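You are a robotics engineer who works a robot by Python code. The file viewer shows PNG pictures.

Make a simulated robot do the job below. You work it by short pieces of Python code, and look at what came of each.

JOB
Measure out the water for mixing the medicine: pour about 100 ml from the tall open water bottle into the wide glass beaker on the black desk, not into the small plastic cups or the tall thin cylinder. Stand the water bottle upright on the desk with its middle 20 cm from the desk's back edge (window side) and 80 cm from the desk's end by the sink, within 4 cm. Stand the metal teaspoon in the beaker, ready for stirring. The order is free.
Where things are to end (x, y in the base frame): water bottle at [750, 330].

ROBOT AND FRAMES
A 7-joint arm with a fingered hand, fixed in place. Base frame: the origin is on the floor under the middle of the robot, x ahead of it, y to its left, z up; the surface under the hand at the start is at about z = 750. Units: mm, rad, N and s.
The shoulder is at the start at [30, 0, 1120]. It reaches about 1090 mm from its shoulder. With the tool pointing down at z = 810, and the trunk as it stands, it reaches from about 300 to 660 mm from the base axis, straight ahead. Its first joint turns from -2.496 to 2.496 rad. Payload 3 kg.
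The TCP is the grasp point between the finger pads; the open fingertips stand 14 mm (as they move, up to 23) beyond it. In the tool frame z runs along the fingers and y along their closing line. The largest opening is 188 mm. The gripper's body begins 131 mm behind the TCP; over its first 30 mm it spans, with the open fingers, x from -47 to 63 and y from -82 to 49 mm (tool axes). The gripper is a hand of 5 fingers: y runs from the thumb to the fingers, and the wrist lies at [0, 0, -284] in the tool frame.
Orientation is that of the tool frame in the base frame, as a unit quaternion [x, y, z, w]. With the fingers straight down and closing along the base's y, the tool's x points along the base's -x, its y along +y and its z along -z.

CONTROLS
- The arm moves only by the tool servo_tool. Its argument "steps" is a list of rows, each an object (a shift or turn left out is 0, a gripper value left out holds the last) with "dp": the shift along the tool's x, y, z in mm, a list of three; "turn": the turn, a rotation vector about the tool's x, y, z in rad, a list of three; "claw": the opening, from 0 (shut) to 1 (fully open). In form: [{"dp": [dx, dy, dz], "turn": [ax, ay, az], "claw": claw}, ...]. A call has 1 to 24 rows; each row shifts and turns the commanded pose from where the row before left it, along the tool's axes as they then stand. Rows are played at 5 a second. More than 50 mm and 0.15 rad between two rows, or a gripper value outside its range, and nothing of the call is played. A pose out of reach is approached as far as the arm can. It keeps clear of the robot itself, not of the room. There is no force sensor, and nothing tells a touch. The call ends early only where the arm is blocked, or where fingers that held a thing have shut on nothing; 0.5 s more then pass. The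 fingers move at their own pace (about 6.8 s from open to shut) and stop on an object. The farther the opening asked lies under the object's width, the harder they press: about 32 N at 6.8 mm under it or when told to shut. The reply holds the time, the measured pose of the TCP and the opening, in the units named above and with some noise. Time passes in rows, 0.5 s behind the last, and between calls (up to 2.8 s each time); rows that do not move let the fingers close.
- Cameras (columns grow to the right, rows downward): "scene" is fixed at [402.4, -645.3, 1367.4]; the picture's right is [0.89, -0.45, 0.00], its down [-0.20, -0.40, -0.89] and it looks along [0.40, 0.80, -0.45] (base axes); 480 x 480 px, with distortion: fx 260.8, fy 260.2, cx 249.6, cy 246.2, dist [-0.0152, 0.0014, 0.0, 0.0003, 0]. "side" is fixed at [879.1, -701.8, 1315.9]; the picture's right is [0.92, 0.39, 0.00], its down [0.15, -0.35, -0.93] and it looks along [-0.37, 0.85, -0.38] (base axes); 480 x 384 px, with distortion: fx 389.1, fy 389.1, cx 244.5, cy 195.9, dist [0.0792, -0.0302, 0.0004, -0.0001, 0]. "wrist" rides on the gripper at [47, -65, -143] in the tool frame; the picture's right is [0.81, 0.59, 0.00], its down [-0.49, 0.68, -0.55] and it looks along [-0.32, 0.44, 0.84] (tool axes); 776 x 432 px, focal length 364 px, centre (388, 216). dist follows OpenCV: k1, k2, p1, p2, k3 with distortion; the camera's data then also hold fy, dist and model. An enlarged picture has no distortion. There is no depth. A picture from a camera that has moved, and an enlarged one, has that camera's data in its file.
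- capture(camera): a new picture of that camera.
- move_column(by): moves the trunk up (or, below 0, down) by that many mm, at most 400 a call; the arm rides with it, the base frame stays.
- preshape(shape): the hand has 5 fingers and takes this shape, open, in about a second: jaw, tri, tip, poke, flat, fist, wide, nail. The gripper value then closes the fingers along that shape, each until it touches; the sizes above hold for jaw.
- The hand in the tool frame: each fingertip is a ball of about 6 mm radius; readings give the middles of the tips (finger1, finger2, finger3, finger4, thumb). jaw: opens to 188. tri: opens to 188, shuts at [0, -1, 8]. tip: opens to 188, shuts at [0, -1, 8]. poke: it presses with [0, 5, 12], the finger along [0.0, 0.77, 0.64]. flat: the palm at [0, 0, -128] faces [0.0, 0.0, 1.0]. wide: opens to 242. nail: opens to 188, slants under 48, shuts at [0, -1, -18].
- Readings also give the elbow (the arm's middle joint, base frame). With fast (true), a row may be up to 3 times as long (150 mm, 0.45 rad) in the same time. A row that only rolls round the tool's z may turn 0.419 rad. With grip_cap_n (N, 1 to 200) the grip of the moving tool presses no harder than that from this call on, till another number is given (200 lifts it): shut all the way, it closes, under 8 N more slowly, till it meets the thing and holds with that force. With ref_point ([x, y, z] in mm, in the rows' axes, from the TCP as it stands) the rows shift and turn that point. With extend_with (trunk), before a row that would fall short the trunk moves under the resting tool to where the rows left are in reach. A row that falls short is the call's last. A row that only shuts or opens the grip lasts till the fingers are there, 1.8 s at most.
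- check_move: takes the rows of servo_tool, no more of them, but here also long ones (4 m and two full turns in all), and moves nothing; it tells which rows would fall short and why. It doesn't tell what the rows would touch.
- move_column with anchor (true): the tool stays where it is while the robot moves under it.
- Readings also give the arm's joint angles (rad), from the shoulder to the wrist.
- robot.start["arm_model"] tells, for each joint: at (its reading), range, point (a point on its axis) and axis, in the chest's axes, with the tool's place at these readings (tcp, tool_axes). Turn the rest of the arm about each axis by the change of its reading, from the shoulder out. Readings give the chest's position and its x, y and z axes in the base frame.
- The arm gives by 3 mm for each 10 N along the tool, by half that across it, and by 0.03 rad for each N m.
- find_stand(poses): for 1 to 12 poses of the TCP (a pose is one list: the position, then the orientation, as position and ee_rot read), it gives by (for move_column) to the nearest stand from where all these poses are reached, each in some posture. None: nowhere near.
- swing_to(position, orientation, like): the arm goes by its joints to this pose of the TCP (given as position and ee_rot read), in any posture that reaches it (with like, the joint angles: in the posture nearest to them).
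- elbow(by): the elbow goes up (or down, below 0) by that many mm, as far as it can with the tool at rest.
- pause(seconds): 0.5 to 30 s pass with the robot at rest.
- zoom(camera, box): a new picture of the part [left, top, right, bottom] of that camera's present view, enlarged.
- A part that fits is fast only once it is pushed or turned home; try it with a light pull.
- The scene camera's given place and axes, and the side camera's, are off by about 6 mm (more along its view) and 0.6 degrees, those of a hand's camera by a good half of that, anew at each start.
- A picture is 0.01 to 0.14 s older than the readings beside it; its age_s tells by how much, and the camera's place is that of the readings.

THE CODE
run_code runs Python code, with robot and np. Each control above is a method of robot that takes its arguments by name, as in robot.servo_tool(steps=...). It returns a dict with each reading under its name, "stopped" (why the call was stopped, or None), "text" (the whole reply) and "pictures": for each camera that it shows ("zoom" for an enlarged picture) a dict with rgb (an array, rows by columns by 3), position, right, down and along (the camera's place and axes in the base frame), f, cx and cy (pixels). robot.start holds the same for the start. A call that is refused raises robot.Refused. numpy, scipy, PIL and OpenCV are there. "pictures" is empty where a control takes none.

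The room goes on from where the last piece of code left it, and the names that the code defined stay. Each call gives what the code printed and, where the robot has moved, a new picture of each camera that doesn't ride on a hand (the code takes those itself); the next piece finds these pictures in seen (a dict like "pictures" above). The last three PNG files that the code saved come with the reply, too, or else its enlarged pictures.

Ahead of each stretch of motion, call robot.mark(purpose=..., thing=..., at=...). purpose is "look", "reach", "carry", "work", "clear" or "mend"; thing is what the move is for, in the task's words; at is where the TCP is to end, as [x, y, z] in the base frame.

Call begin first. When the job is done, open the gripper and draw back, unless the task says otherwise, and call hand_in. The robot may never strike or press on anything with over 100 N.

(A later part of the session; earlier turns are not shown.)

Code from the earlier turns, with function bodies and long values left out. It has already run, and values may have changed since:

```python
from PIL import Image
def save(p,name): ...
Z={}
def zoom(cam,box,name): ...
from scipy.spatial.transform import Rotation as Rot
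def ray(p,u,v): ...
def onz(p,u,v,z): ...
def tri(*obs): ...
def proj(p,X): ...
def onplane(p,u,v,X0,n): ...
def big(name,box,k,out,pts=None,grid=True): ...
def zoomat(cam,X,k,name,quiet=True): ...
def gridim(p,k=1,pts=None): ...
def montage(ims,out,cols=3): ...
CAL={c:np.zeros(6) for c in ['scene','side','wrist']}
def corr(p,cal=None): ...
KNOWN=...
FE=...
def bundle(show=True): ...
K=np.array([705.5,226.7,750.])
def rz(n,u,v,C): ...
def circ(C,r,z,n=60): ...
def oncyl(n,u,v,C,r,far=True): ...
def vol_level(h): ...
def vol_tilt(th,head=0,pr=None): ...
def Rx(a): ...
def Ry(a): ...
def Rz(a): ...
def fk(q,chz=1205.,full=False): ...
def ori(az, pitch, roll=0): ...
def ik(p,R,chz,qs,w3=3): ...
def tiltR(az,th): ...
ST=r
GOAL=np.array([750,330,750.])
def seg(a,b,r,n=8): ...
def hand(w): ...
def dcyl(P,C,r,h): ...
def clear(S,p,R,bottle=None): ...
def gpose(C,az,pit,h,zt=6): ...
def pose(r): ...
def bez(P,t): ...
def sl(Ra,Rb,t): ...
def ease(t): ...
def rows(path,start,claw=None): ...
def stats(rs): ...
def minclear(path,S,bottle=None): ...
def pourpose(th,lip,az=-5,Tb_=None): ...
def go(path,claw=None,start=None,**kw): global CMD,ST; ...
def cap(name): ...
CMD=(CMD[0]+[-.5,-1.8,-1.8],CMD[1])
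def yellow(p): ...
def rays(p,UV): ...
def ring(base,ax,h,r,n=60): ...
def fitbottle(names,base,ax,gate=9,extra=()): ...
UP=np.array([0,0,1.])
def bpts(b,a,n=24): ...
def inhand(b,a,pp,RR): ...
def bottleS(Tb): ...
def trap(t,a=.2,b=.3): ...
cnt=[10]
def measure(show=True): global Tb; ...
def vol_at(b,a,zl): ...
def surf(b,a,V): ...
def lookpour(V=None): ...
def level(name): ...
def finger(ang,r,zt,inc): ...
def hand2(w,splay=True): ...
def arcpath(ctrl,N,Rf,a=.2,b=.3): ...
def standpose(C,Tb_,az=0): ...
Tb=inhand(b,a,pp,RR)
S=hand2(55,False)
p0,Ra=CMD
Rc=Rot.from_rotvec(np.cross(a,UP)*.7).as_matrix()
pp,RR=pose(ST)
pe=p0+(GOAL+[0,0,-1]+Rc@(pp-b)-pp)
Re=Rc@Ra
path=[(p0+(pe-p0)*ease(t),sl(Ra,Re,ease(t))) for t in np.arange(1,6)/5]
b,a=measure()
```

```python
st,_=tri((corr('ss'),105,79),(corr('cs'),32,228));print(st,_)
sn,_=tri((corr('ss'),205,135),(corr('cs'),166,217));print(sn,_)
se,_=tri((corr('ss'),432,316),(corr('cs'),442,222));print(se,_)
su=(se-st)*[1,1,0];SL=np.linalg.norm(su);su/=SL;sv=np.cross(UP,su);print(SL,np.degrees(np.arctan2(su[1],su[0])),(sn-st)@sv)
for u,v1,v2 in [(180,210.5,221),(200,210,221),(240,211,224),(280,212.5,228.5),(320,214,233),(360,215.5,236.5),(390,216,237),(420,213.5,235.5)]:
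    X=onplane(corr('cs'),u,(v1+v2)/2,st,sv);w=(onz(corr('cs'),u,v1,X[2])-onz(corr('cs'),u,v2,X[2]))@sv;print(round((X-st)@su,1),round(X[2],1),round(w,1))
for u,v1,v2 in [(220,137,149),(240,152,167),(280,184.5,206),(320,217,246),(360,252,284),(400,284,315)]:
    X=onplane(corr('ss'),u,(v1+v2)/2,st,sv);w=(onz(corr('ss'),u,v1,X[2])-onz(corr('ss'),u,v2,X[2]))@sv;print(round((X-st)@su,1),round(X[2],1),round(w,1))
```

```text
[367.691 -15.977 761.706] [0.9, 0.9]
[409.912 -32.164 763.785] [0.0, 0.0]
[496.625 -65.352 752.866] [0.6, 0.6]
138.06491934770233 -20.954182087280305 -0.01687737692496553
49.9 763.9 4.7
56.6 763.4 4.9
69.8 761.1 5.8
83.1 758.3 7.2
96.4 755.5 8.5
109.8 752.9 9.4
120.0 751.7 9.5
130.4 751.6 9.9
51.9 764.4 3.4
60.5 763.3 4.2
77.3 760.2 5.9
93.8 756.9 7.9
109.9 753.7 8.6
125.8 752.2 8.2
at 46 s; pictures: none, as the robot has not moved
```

```python
print('syringe',onz(corr('side0'),254,335,755),onz(corr('side0'),297,350,755),'cup',onz(corr('side0'),336,333,750))
CMD=(CMD[0]+[1.2,0,1.5],CMD[1])
SG=st+su*101;SG[2]=756.8
Rs=ori(-21,97)
ps=SG-Rs@np.array([0,-1,8])
p0,Ra=CMD
pb=p0+[-95,-8,70]
pathA=arcpath([p0,p0-Ra[:,2]*60,pb],7,lambda t:Ra,.4,.3)
print(stats(rows(pathA,CMD)),minclear(pathA,hand2(100),GOAL))
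ph=ps+[0,0,45]
pathB=arcpath([pb,pb+[-50,-40,70],ph+[20,60,170],ph],22,lambda t:sl(Ra,Rs,trap(np.clip(t/.9,0,1),.25,.3)))
print(stats(rows(pathB,pathA[-1])),minclear(pathB,hand2(100),GOAL))
Ri=ori(5,28,-15);pi_=K+[20,10,112]
print(robot.check_move(steps=rows([pathA[-1]]+pathB[1::2]+[(ps,Rs),(ps+[0,0,80],Rs),((ps+pi_)/2+[0,0,160],sl(Rs,Ri,.5)),(pi_+[0,0,110],Ri),(pi_,Ri)],CMD))['text'])
q=np.array(ST['joint angles'])
for p,R in pathA[-1:]+pathB:
    q,e=ik(p,R,1104.3,q);print(p,q,e)
print(ps+Rs@[-138,-45,-19])
```

```text
syringe [ 642.68  -118.453  755.   ] [ 733.047 -123.32   755.   ] cup [791.963 -42.056 750.   ]
(7, np.float64(26.5), np.float64(0.0)) {'desk': 8.9, 'med': 30.5, 'cap': 47.9, 'beaker': 21.3, 'kbd': 218.7, 'wall': 129.3, 'bottle': 12.5}
(22, np.float64(30.7), np.float64(0.102)) {'desk': 39.8, 'med': 46.6, 'cap': 66.6, 'beaker': 70.8, 'kbd': 252.9, 'wall': 201.1, 'bottle': 58.5}
every row is in reach
fingertips at the last pose, as now bent (base frame): [[692.0, 174.0, 779.0], [717.0, 256.0, 838.0], [732.0, 262.0, 867.0], [781.0, 236.0, 955.0], [737.0, 206.0, 866.0]]
[663.214 327.74  963.828] [-0.255  0.339 -0.613  0.355 -1.411  0.262  1.174] 0.0
[661.272 326.102 966.433] [-0.265  0.331 -0.613  0.36  -1.395  0.252  1.176] 0.0
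[655.426 320.315 973.108] [-0.295  0.31  -0.613  0.376 -1.357  0.225  1.186] 0.0
[645.557 308.436 981.427] [-0.339  0.279 -0.61   0.402 -1.319  0.182  1.206] 0.0
[632.033 289.326 988.685] [-0.385  0.243 -0.606  0.434 -1.302  0.127  1.237] 0.0
[616.113 264.08  992.886] [-0.412  0.206 -0.603  0.466 -1.31   0.063  1.267] 0.0
[600.673 237.608 993.488] [-0.413  0.176 -0.59   0.49  -1.325  0.005  1.255] 0.0
[585.875 210.846 991.31 ] [-0.4    0.153 -0.548  0.509 -1.385 -0.035  1.228] 0.0
[571.646 184.058 986.835] [-0.352  0.134 -0.52   0.517 -1.516 -0.075  1.274] 0.0
[557.944 157.416 980.316] [-0.278  0.12  -0.503  0.518 -1.618 -0.117  1.299] 0.0
[544.755 131.055 971.874] [-0.188  0.112 -0.489  0.513 -1.71  -0.156  1.313] 0.0
[532.091 105.113 961.542] [-0.087  0.111 -0.476  0.503 -1.799 -0.192  1.325] 0.0
[519.992  79.747 949.285] [ 0.02   0.117 -0.466  0.488 -1.885 -0.226  1.341] 0.0
[508.523  55.153 935.018] [ 0.13   0.129 -0.459  0.468 -1.971 -0.257  1.364] 0.0
[497.789  31.586 918.608] [ 0.239  0.149 -0.453  0.443 -2.061 -0.286  1.399] 0.0
[487.94    9.391 899.898] [ 0.336  0.174 -0.45   0.419 -2.141 -0.307  1.432] 0.0
[479.421 -10.404 879.385] [ 0.416  0.201 -0.448  0.398 -2.209 -0.32   1.461] 0.0
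[473.135 -25.551 859.937] [ 0.478  0.227 -0.448  0.379 -2.27  -0.328  1.494] 0.0
[468.809 -36.416 842.738] [ 0.523  0.25  -0.448  0.364 -2.321 -0.331  1.523] 0.0
[466.025 -43.75  828.614] [ 0.552  0.267 -0.449  0.355 -2.354 -0.329  1.541] 0.0
[464.375 -48.319 818.178] [ 0.567  0.276 -0.451  0.353 -2.361 -0.323  1.54 ] 0.0
[463.53  -50.767 811.818] [ 0.573  0.281 -0.453  0.353 -2.361 -0.318  1.535] 0.0
[463.28  -51.513 809.74 ] [ 0.575  0.283 -0.454  0.353 -2.361 -0.316  1.534] 0.0
[ 577.189 -143.44   766.781]
at 46 s; pictures: scene, side
```

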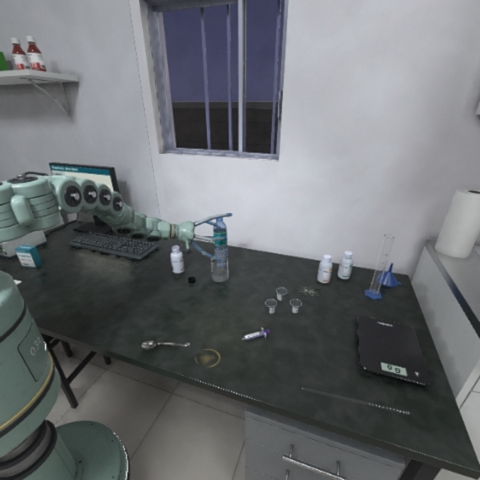

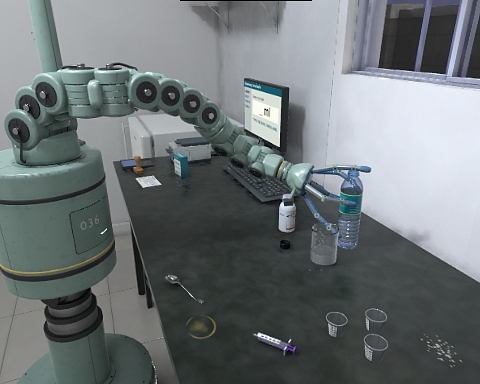

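```python
robot.mark(purpose='clear',thing='water bottle',at=[float(x) for x in pb])
r=go([CMD]+pathA,100/188)
if r['stopped'] is None and r['width']>90:
    robot.mark(purpose='reach',thing='metal teaspoon',at=[float(x) for x in ps])
    r=go(pathB,32/188)
def spts(): return np.array([st,sn,se,st+su*101+[0,0,755-st[2]]])
def lookspoon(extra=None,kz=3):
    n=cnt[0];cnt[0]+=1;w,s,c=f'W{n}',f'S{n}',f'C{n}';print(w)
    pp,RR=pose(ST);tp=pp+np.array(ST['fingertips'])@RR.T;X=pp+RR[:,2]*20+RR[:,0]*20
    P=np.vstack([tp,spts() if extra is None else extra])
    cap(w);zoomat('side',X,5,s);zoomat('scene',X,7,c)
    Image.fromarray(gridim(Z[w],2,proj(corr(w),P))).save('a.png')
    montage([gridim(Z[k],2,proj(corr(k),P)) for k in (s,c)],'b.png')
lookspoon()
```

```text
clock: 48.6
position: [663.5, 327.7, 963.3]
ee_rot: [0.001, 0.796, 0.002, 0.605]
width: 100.2
shape: tri
fingertips: [[137.7, -45.5, -17.8], [32.8, 45.7, 7.5], [-33.1, 46.6, 7.8], [-137.4, -45.2, -17.4], [-0.7, -55.6, 8.0]]
joint angles: [-0.38, 0.346, -0.51, 0.384, -1.578, 0.271, 1.265]
elbow: [240.1, 285.7, 1213.4]
joints allow a turn about the tool's z of: [1.745, -4.363]
trunk travel left (down, up): [-129.0, 361.0]
chest position: [-0.3, 0.0, 1104.3]
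chest axes: [[1.0, 0.0, 0.0], [0.0, 1.0, 0.0], [0.0, 0.0, 1.0]]
stopped None | err [ 0.286 -0.04  -0.528] [-0.001  0.004  0.001]
clock: 53.4
position: [463.4, -51.0, 810.1]
ee_rot: [0.181, 0.982, 0.012, -0.06]
width: 32.5
shape: tri
fingertips: [[136.9, -44.7, -16.7], [13.7, 18.0, 6.6], [-13.3, 18.0, 6.4], [-135.5, -43.0, -15.3], [0.4, -22.5, 8.3]]
joint angles: [0.63, 0.278, -0.504, 0.344, -2.293, -0.326, 1.529]
elbow: [374.6, -11.7, 1279.2]
joints allow a turn about the tool's z of: [1.396, -4.538]
trunk travel left (down, up): [-129.0, 361.0]
chest position: [-0.3, 0.0, 1104.6]
chest axes: [[1.0, 0.0, 0.0001], [0.0, 1.0, 0.0], [-0.0001, 0.0, 1.0]]
stopped None | err [0.12  0.513 0.36 ] [ 0.002 -0.     0.002]
W14
at 53 s; pictures: scene, side, a.png, b.png
```

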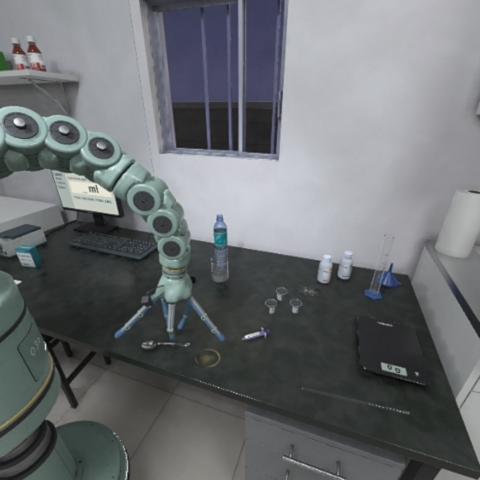

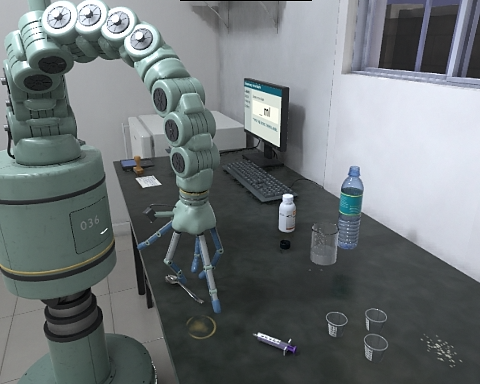

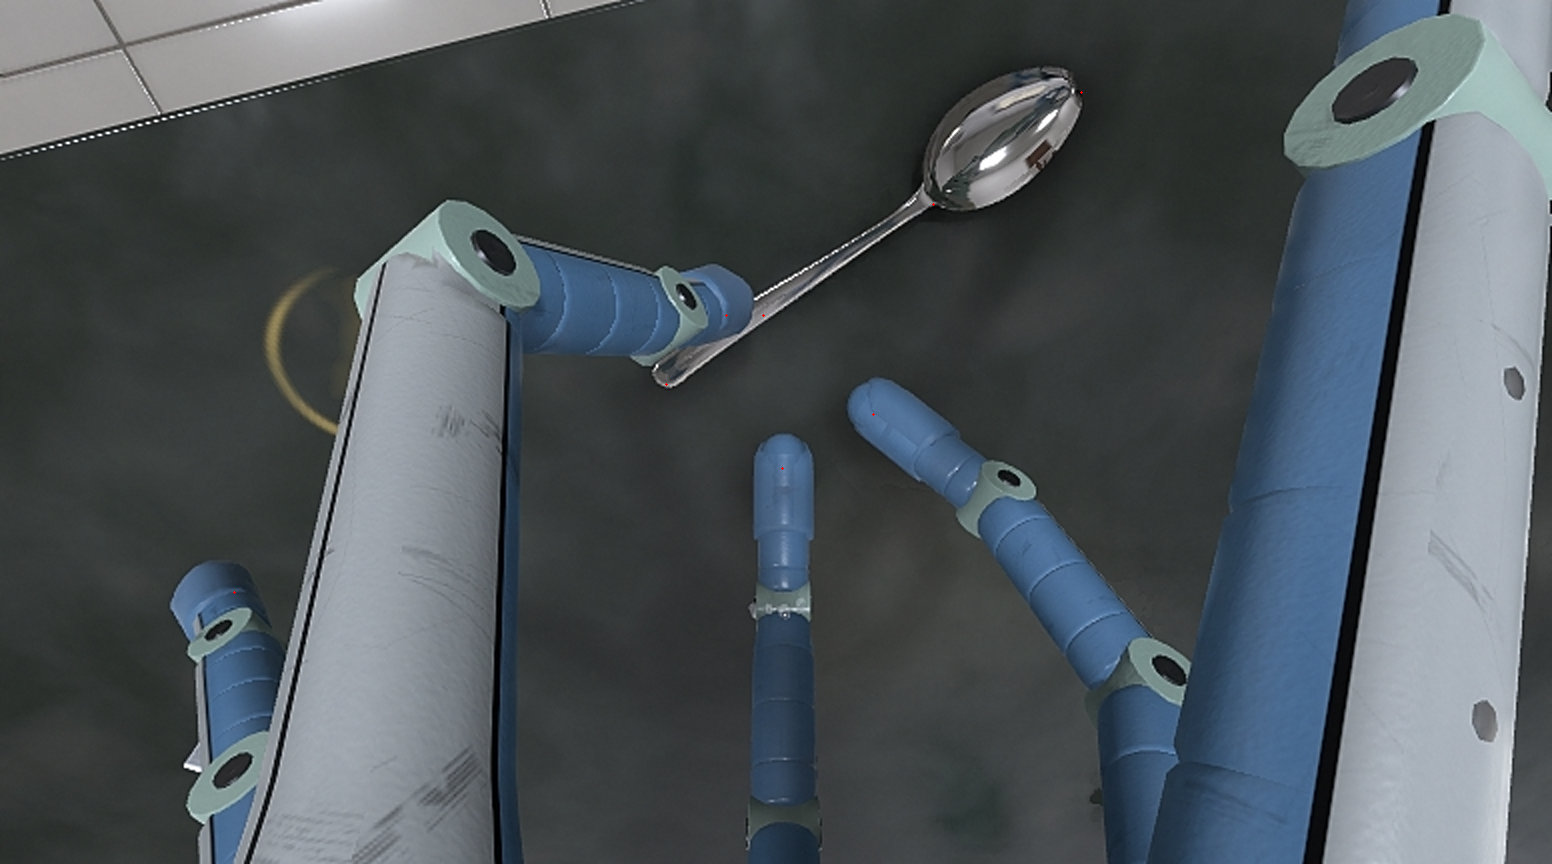

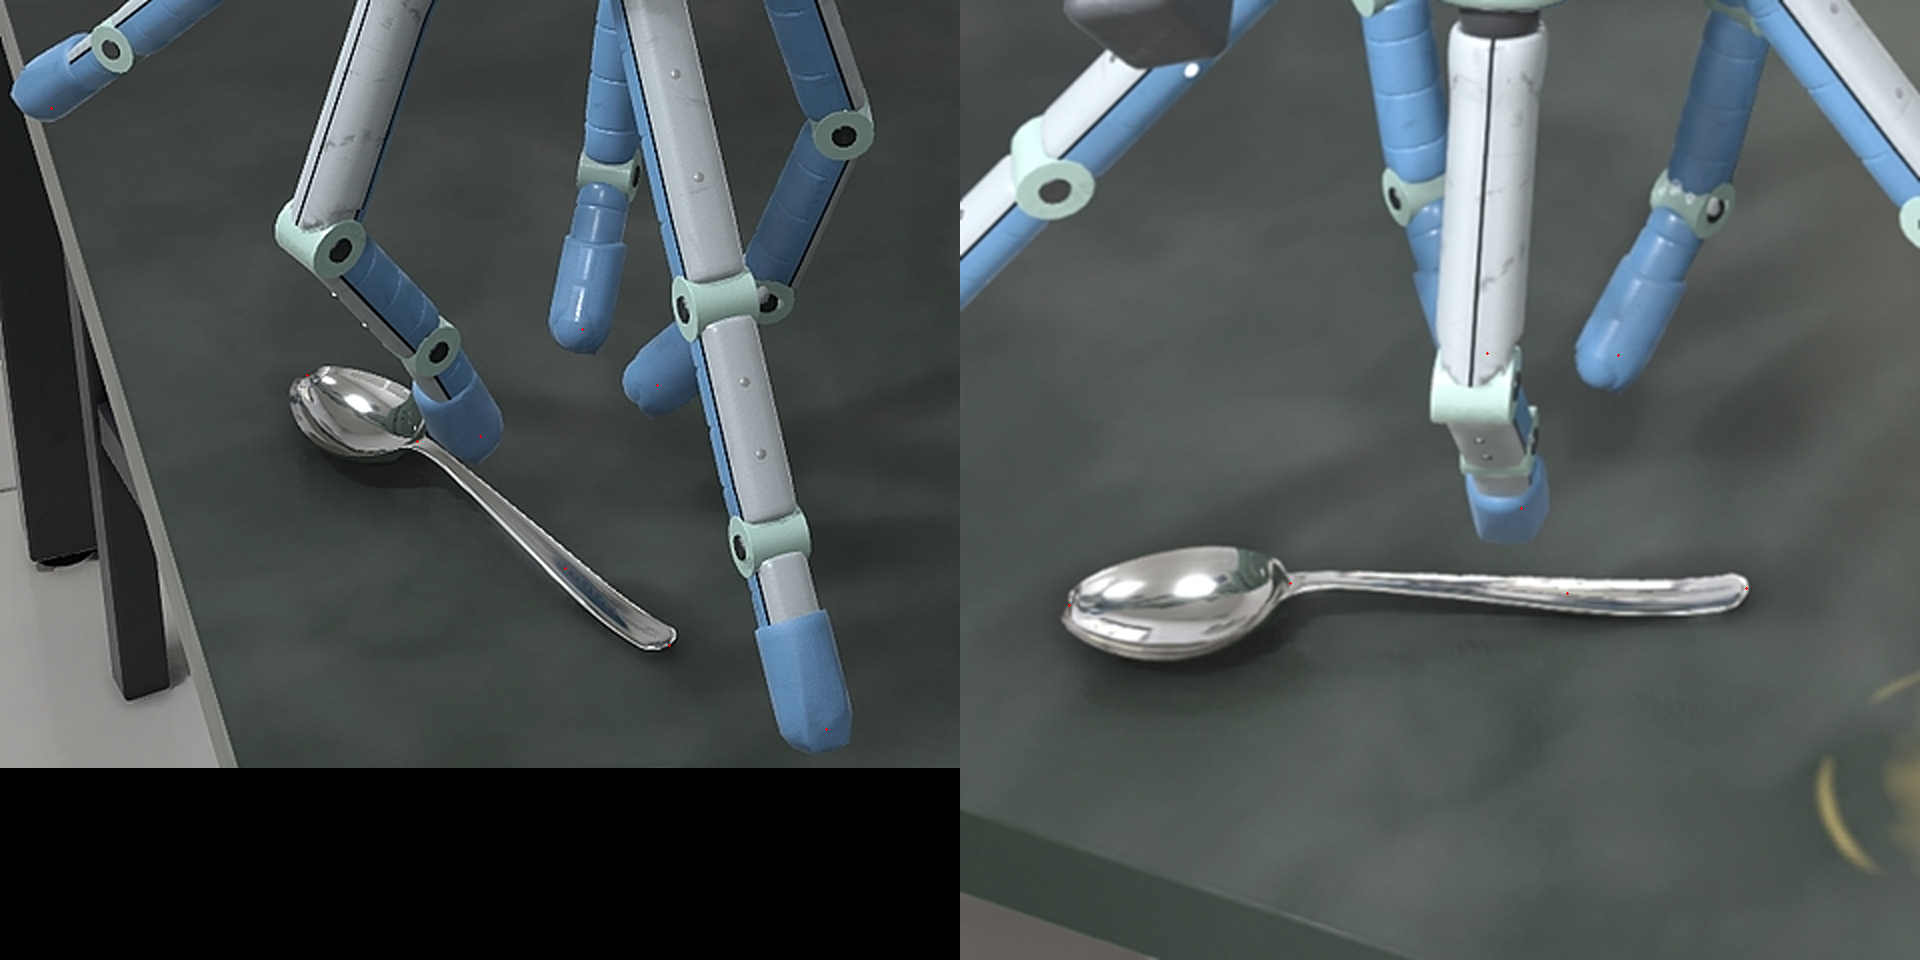

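```python
pp,RR=pose(ST);tp=pp+np.array(ST['fingertips'])@RR.T
print('tip3',tp[2],tri((corr('S14'),650/2,385/2),(corr('C14'),(1610-960)/2,361/2),(corr('W14'),783/2,462/2)))
KNOWN+=[('S14',650/2,385/2,tp[2],RR[:,2]),('C14',325,180.5,tp[2],RR[:,2]),('W14',391.5,231,tp[2],RR[:,2]),('S14',578/2,326/2,tp[1],RR[:,2]),('W14',875/2,407/2,tp[1],RR[:,2])]
FE['sneck']=[('ss',205,135),('cs',166,217),('W14',926/2,198/2)];FE['send']=[('ss',432,316),('cs',442,222),('W14',659/2,381/2)];FE['stip']=[('ss',105,79),('cs',32,228),('W14',1074/2,80/2)]
CAL_old={k:v.copy() for k,v in CAL.items()}
XF=bundle()
print(tri((corr('w11'),975/2,778/2),(corr('s11'),345/2,720/2)))
```

```text
tip3 [481.427 -38.599 802.157] (array([479.857, -39.021, 801.795]), [0.0, 0.3, 0.3])
cost 19.50339838339079 dz -0.6676466210369301 {'scene': array([ 0.284, -0.616,  5.269, -0.005, -0.002, -0.01 ]), 'side': array([-6.197,  0.222,  4.866, -0.002,  0.002,  0.005]), 'wrist': array([-3.025, -1.257, -0.746,  0.004, -0.001, -0.003])}
k1 [421.129 521.931 758.162] [0.3, 0.4, 0.5]
k2 [525.028 624.104 762.182] [0.8, 0.5, 0.3]
cap [592.038 252.291 764.346] [0.2, 0.7, 0.8]
rim [706.023 227.382 843.813] [0.1, 0.6, 0.6]
bbase [705.897 227.451 751.764] [0.9, 1.3, 1.5]
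mouth [604.038 460.929 985.96 ] [0.1, 0.0, 0.1]
med [562.971 362.138 862.445] [0.3, 0.3, 0.5]
sneck [411.265 -34.004 765.189] [0.5, 0.1, 0.4]
send [497.615 -66.628 754.016] [0.8, 0.4, 0.4]
stip [369.194 -18.831 763.679] [0.9, 1.1, 1.1]
(array([686.63 , 164.322, 748.932]), [0.3, 0.3])
at 53 s; pictures: none, as the robot has not moved
```

```python
st,sn,se=XF['stip'],XF['sneck'],XF['send']
su=(se-st)*[1,1,0];SL=np.linalg.norm(su);su/=SL;sv=np.cross(UP,su)
SG=st+su*100;SG[2]=757.2
ps=SG-Rs@np.array([0,-1,8]);p0=CMD[0];print(ps)
path=[(p0+(ps-p0)*np.array([ease(t*1.5),ease(t*1.5),trap(t,.2,.6)]),Rs) for t in np.arange(1,7)/6]
r=go(path,24/188,grip_cap_n=7)
lookspoon()
```

```text
[464.182 -53.128 765.14 ]
clock: 55.1
position: [464.0, -52.7, 766.8]
ee_rot: [0.181, 0.982, 0.012, -0.059]
width: 24.2
shape: tri
fingertips: [[135.9, -43.4, -16.2], [11.3, 14.8, 8.1], [-9.6, 13.6, 8.0], [-135.3, -43.9, -15.2], [-0.1, -17.7, 7.1]]
joint angles: [0.667, 0.319, -0.518, 0.332, -2.337, -0.293, 1.571]
elbow: [384.9, -24.5, 1245.1]
joints allow a turn about the tool's z of: [1.396, -4.538]
trunk travel left (down, up): [-129.0, 361.0]
chest position: [-0.3, 0.0, 1104.7]
chest axes: [[1.0, 0.0, 0.0001], [0.0, 1.0, 0.0], [-0.0001, 0.0, 1.0]]
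stopped None | err [-0.182  0.428  1.66 ] [ 0.001 -0.002  0.002]
W15
at 55 s; pictures: scene, side, a.png, b.png
```

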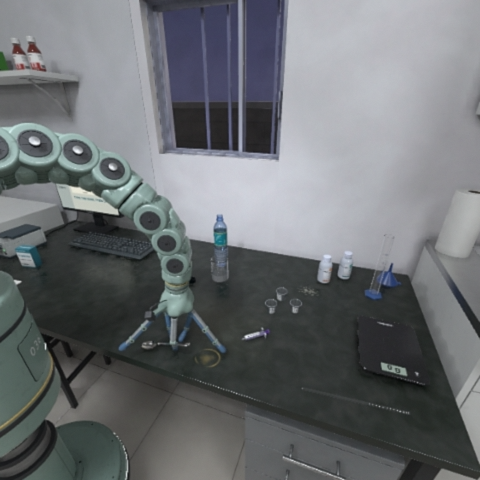

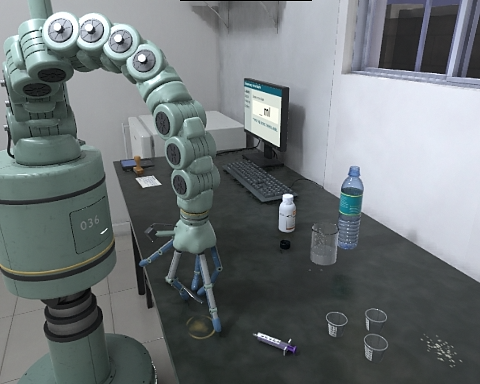

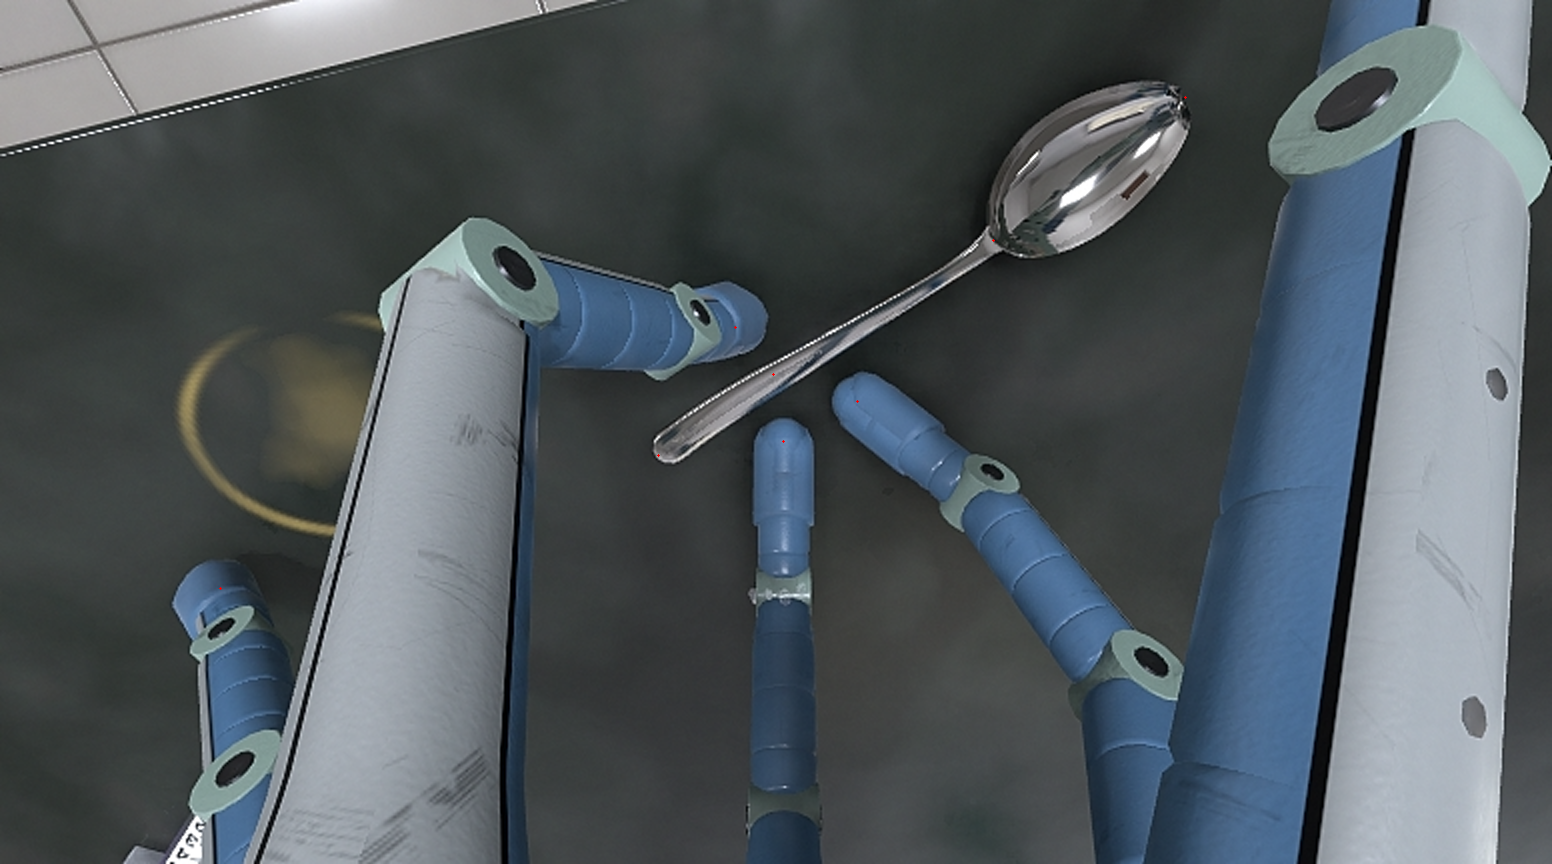

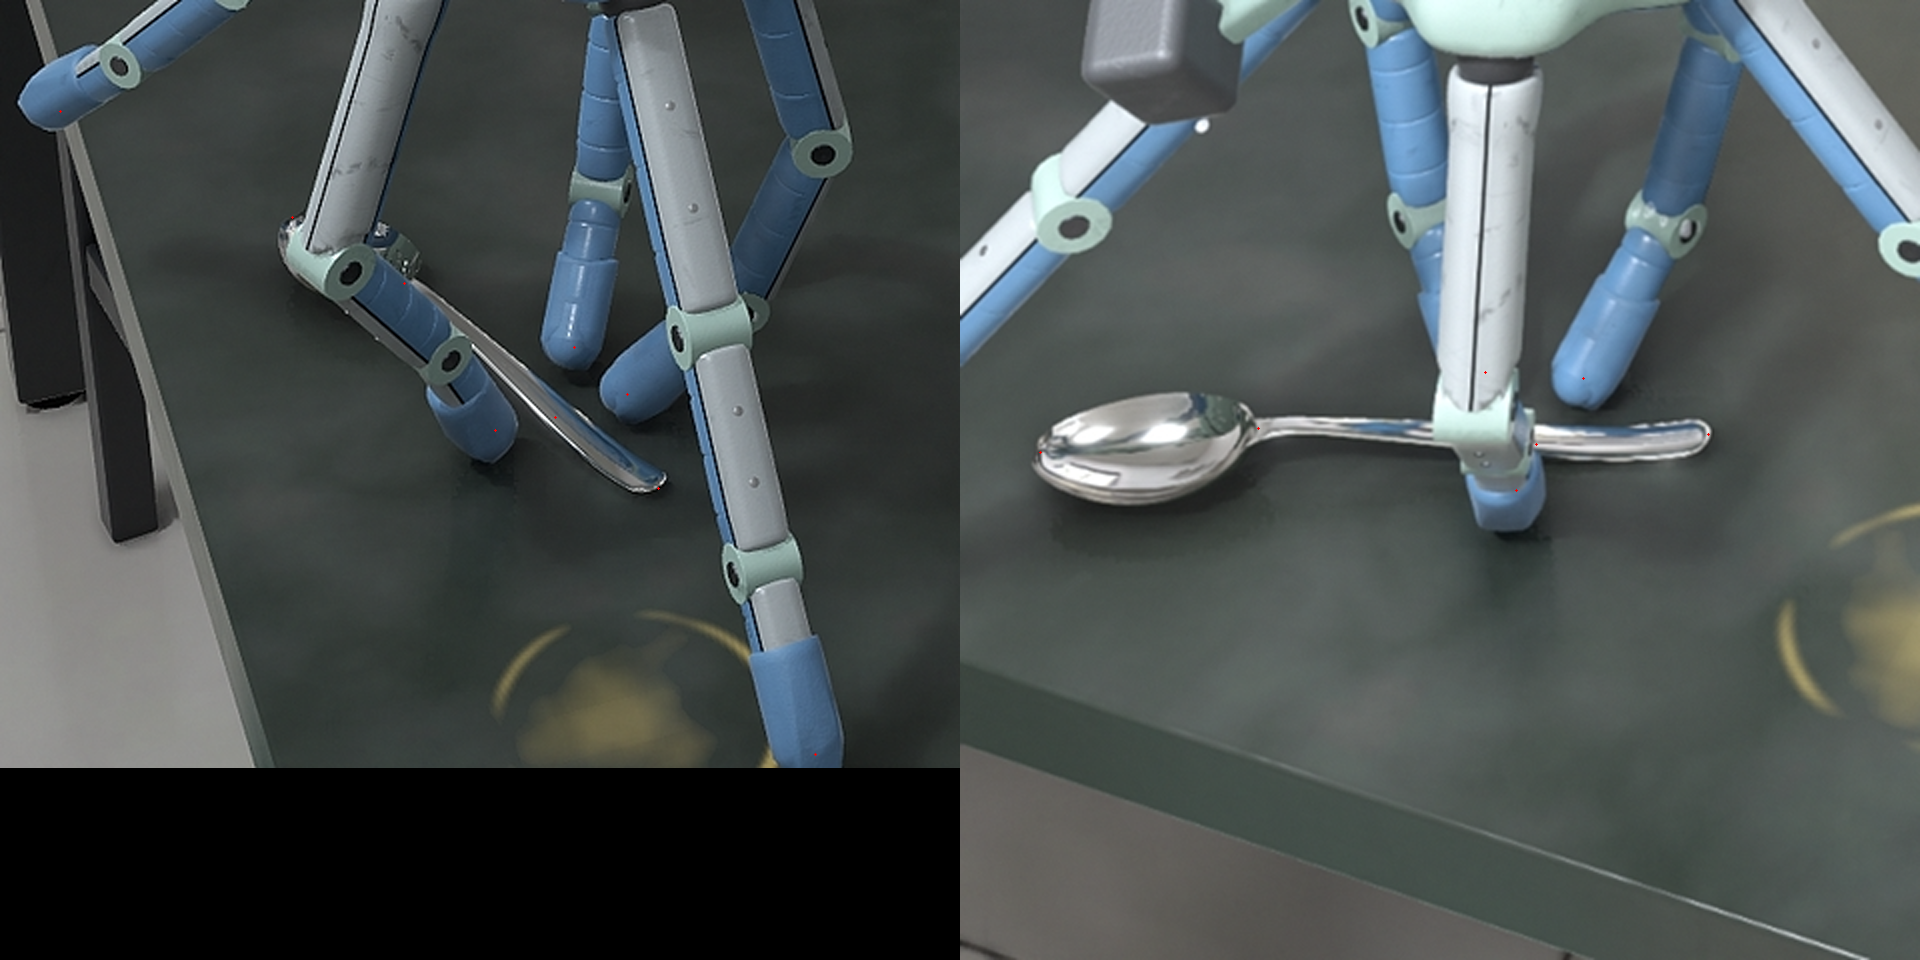

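```python
p1=CMD[0]+[0,0,-1.6]
r=go([(p1,Rs)]*3,0,grip_cap_n=7)
lookspoon()
```

```text
clock: 56.2
position: [463.2, -52.9, 766.1]
ee_rot: [0.181, 0.982, 0.012, -0.058]
width: 5.5
shape: tri
fingertips: [[136.9, -45.2, -16.2], [5.1, 7.0, 8.4], [-5.0, 7.7, 8.4], [-135.3, -43.9, -15.2], [0.2, -11.4, 8.0]]
joint angles: [0.668, 0.319, -0.518, 0.332, -2.339, -0.293, 1.571]
elbow: [382.5, -26.7, 1245.1]
joints allow a turn about the tool's z of: [1.396, -4.538]
trunk travel left (down, up): [-129.0, 361.0]
chest position: [-0.3, 0.0, 1104.6]
chest axes: [[1.0, 0.0, 0.0001], [0.0, 1.0, 0.0], [-0.0001, 0.0, 1.0]]
stopped None | err [-0.982  0.228  2.56 ] [ 0.001 -0.004  0.002]
W16
at 56 s; pictures: scene, side, a.png, b.png
```

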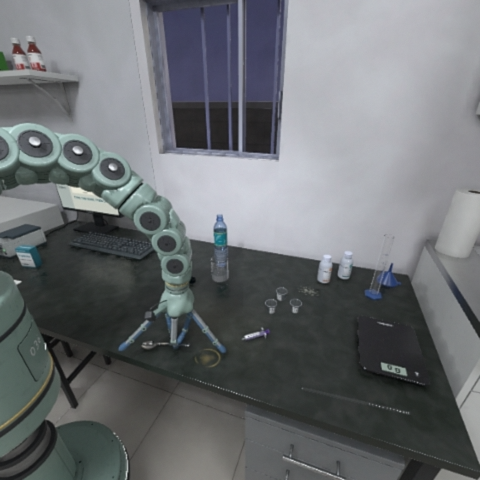

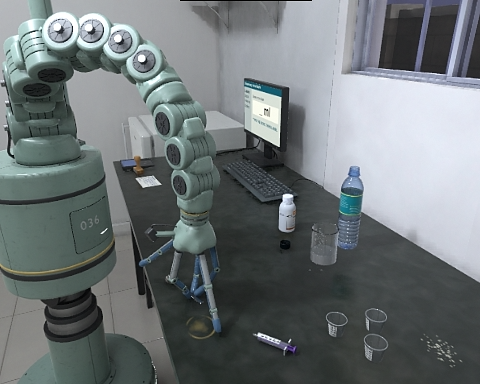

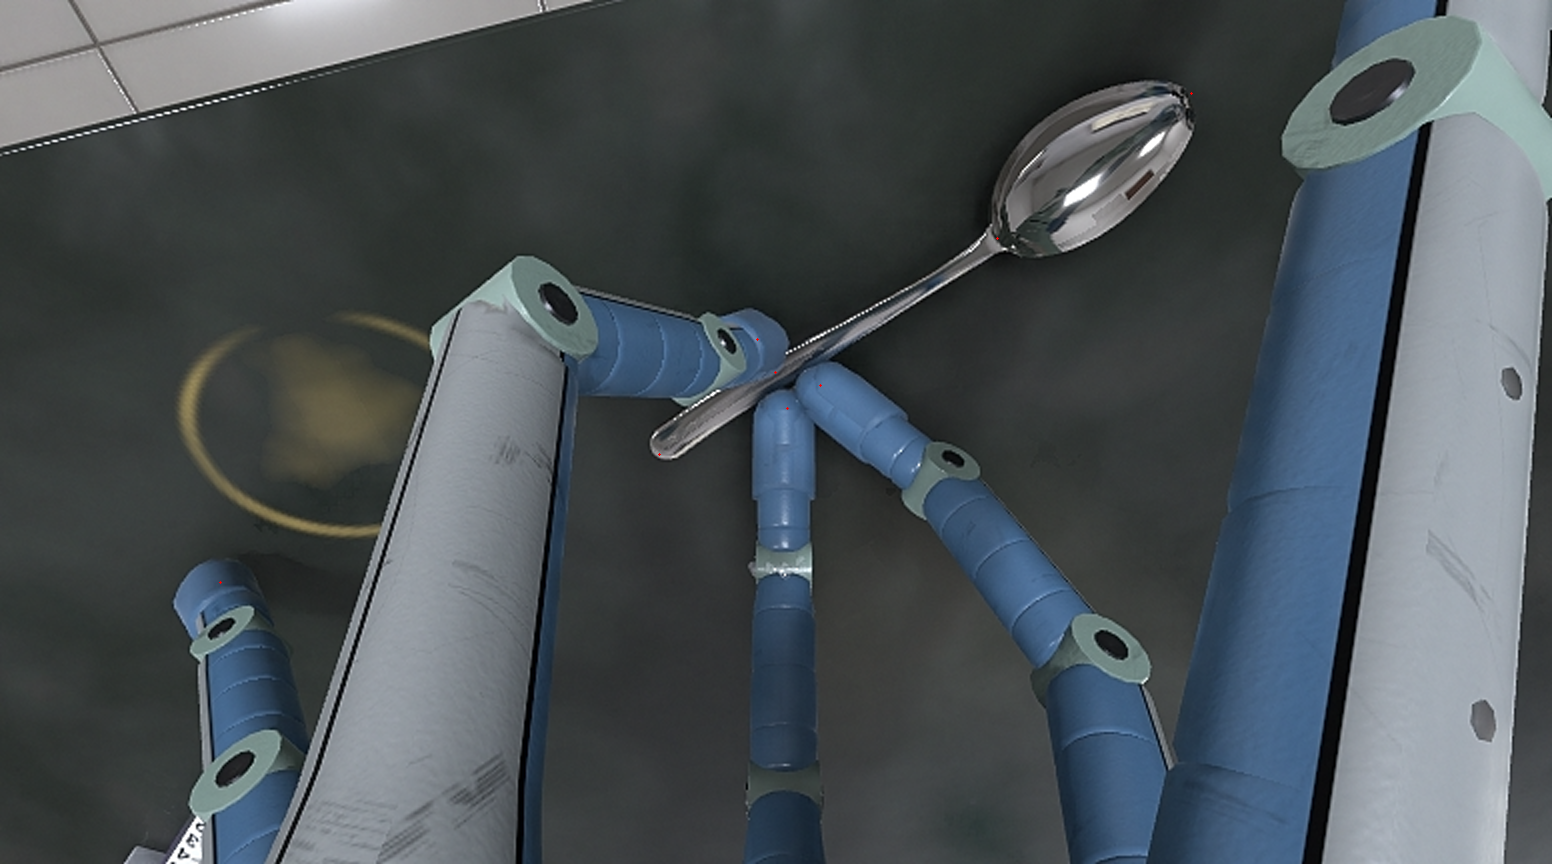

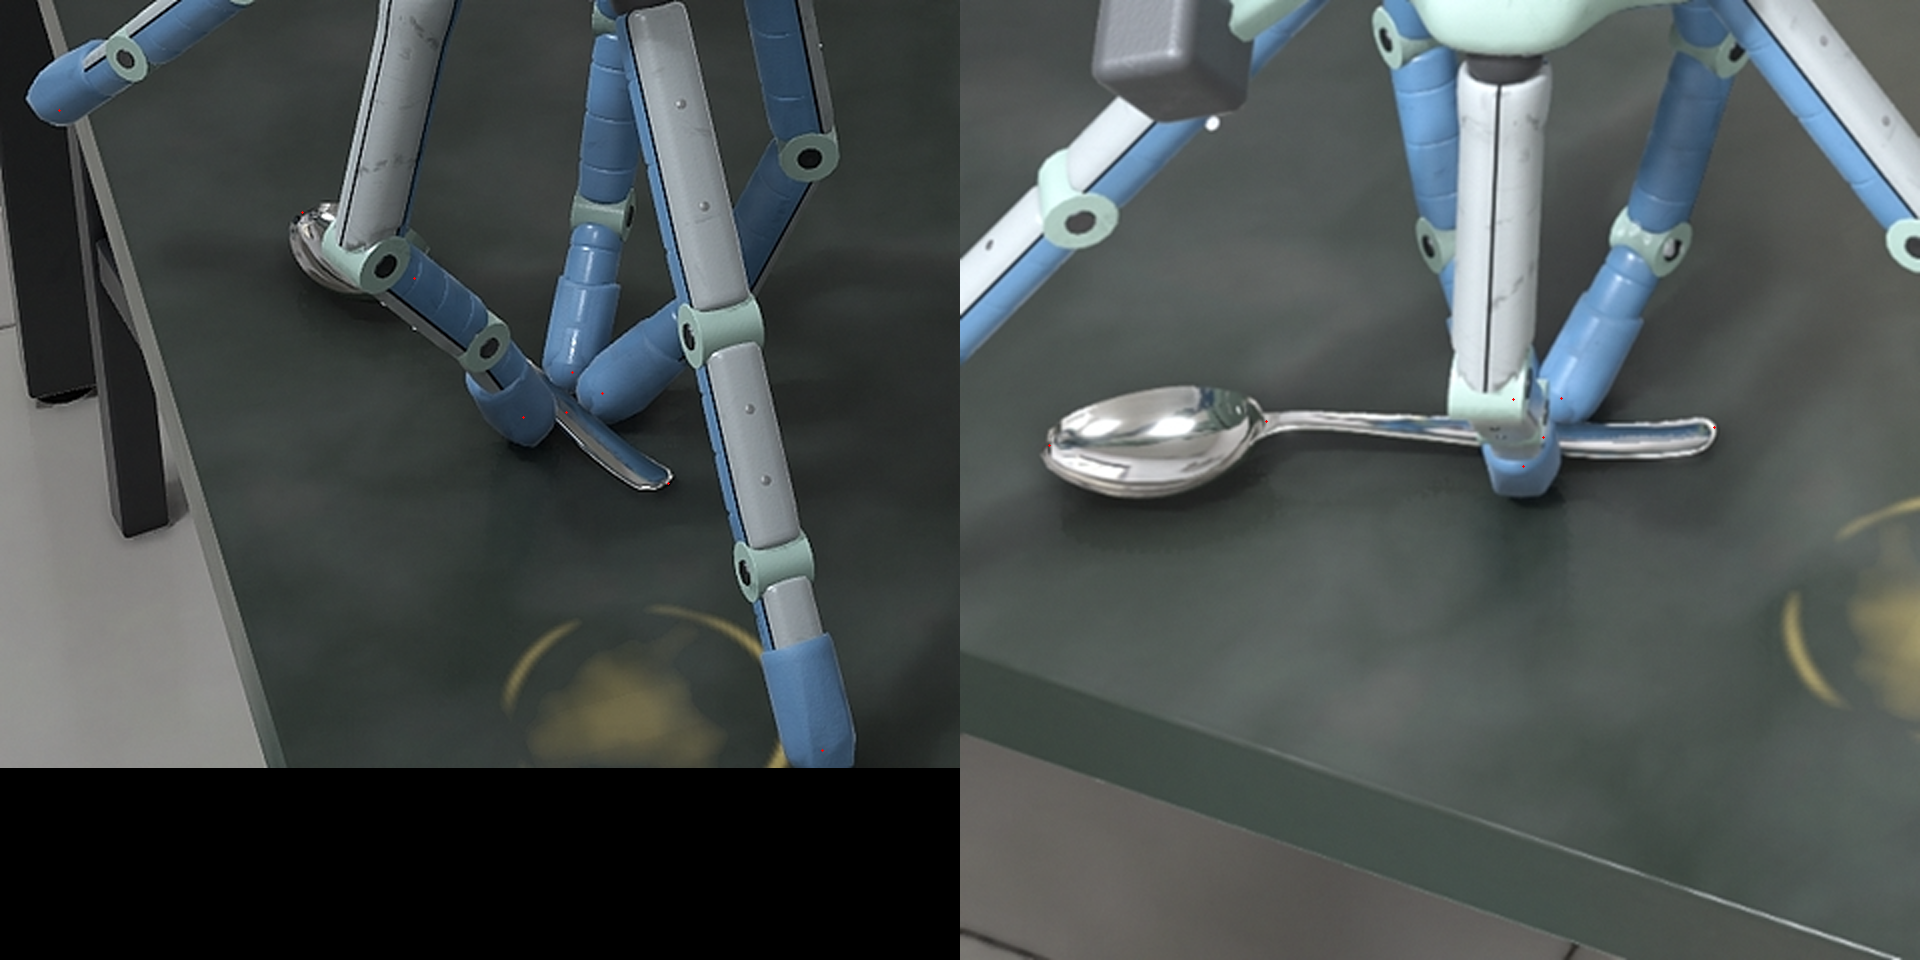

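```python
pp,RR=pose(ST);SP_T=(spts()-pp)@RR
robot.mark(purpose='carry',thing='metal teaspoon',at=[725,237,858])
p0=CMD[0]
r=go([(p0+[0,0,z],Rs) for z in (0,4,10,18,26,34)],0)
pp,RR=pose(ST);lookspoon(pp+SP_T@RR.T)
```

```text
clock: 57.9
position: [463.0, -54.1, 798.1]
ee_rot: [0.182, 0.981, 0.012, -0.059]
width: 0.0
shape: tri
fingertips: [[132.0, -42.8, -13.3], [3.4, 5.5, 8.7], [-3.1, 5.1, 9.7], [-127.2, -40.9, -8.2], [0.1, -3.2, 7.8]]
joint angles: [0.649, 0.288, -0.511, 0.34, -2.3, -0.318, 1.536]
elbow: [374.8, -16.3, 1268.9]
joints allow a turn about the tool's z of: [1.396, -4.538]
trunk travel left (down, up): [-129.0, 361.0]
chest position: [-0.1, 0.0, 1104.6]
chest axes: [[1.0, 0.0, -0.0001], [0.0, 1.0, 0.0], [0.0001, 0.0, 1.0]]
stopped None | err [-1.182 -0.972  0.56 ] [ 0.001 -0.002 -0.   ]
W17
at 58 s; pictures: scene, side, a.png, b.png
```

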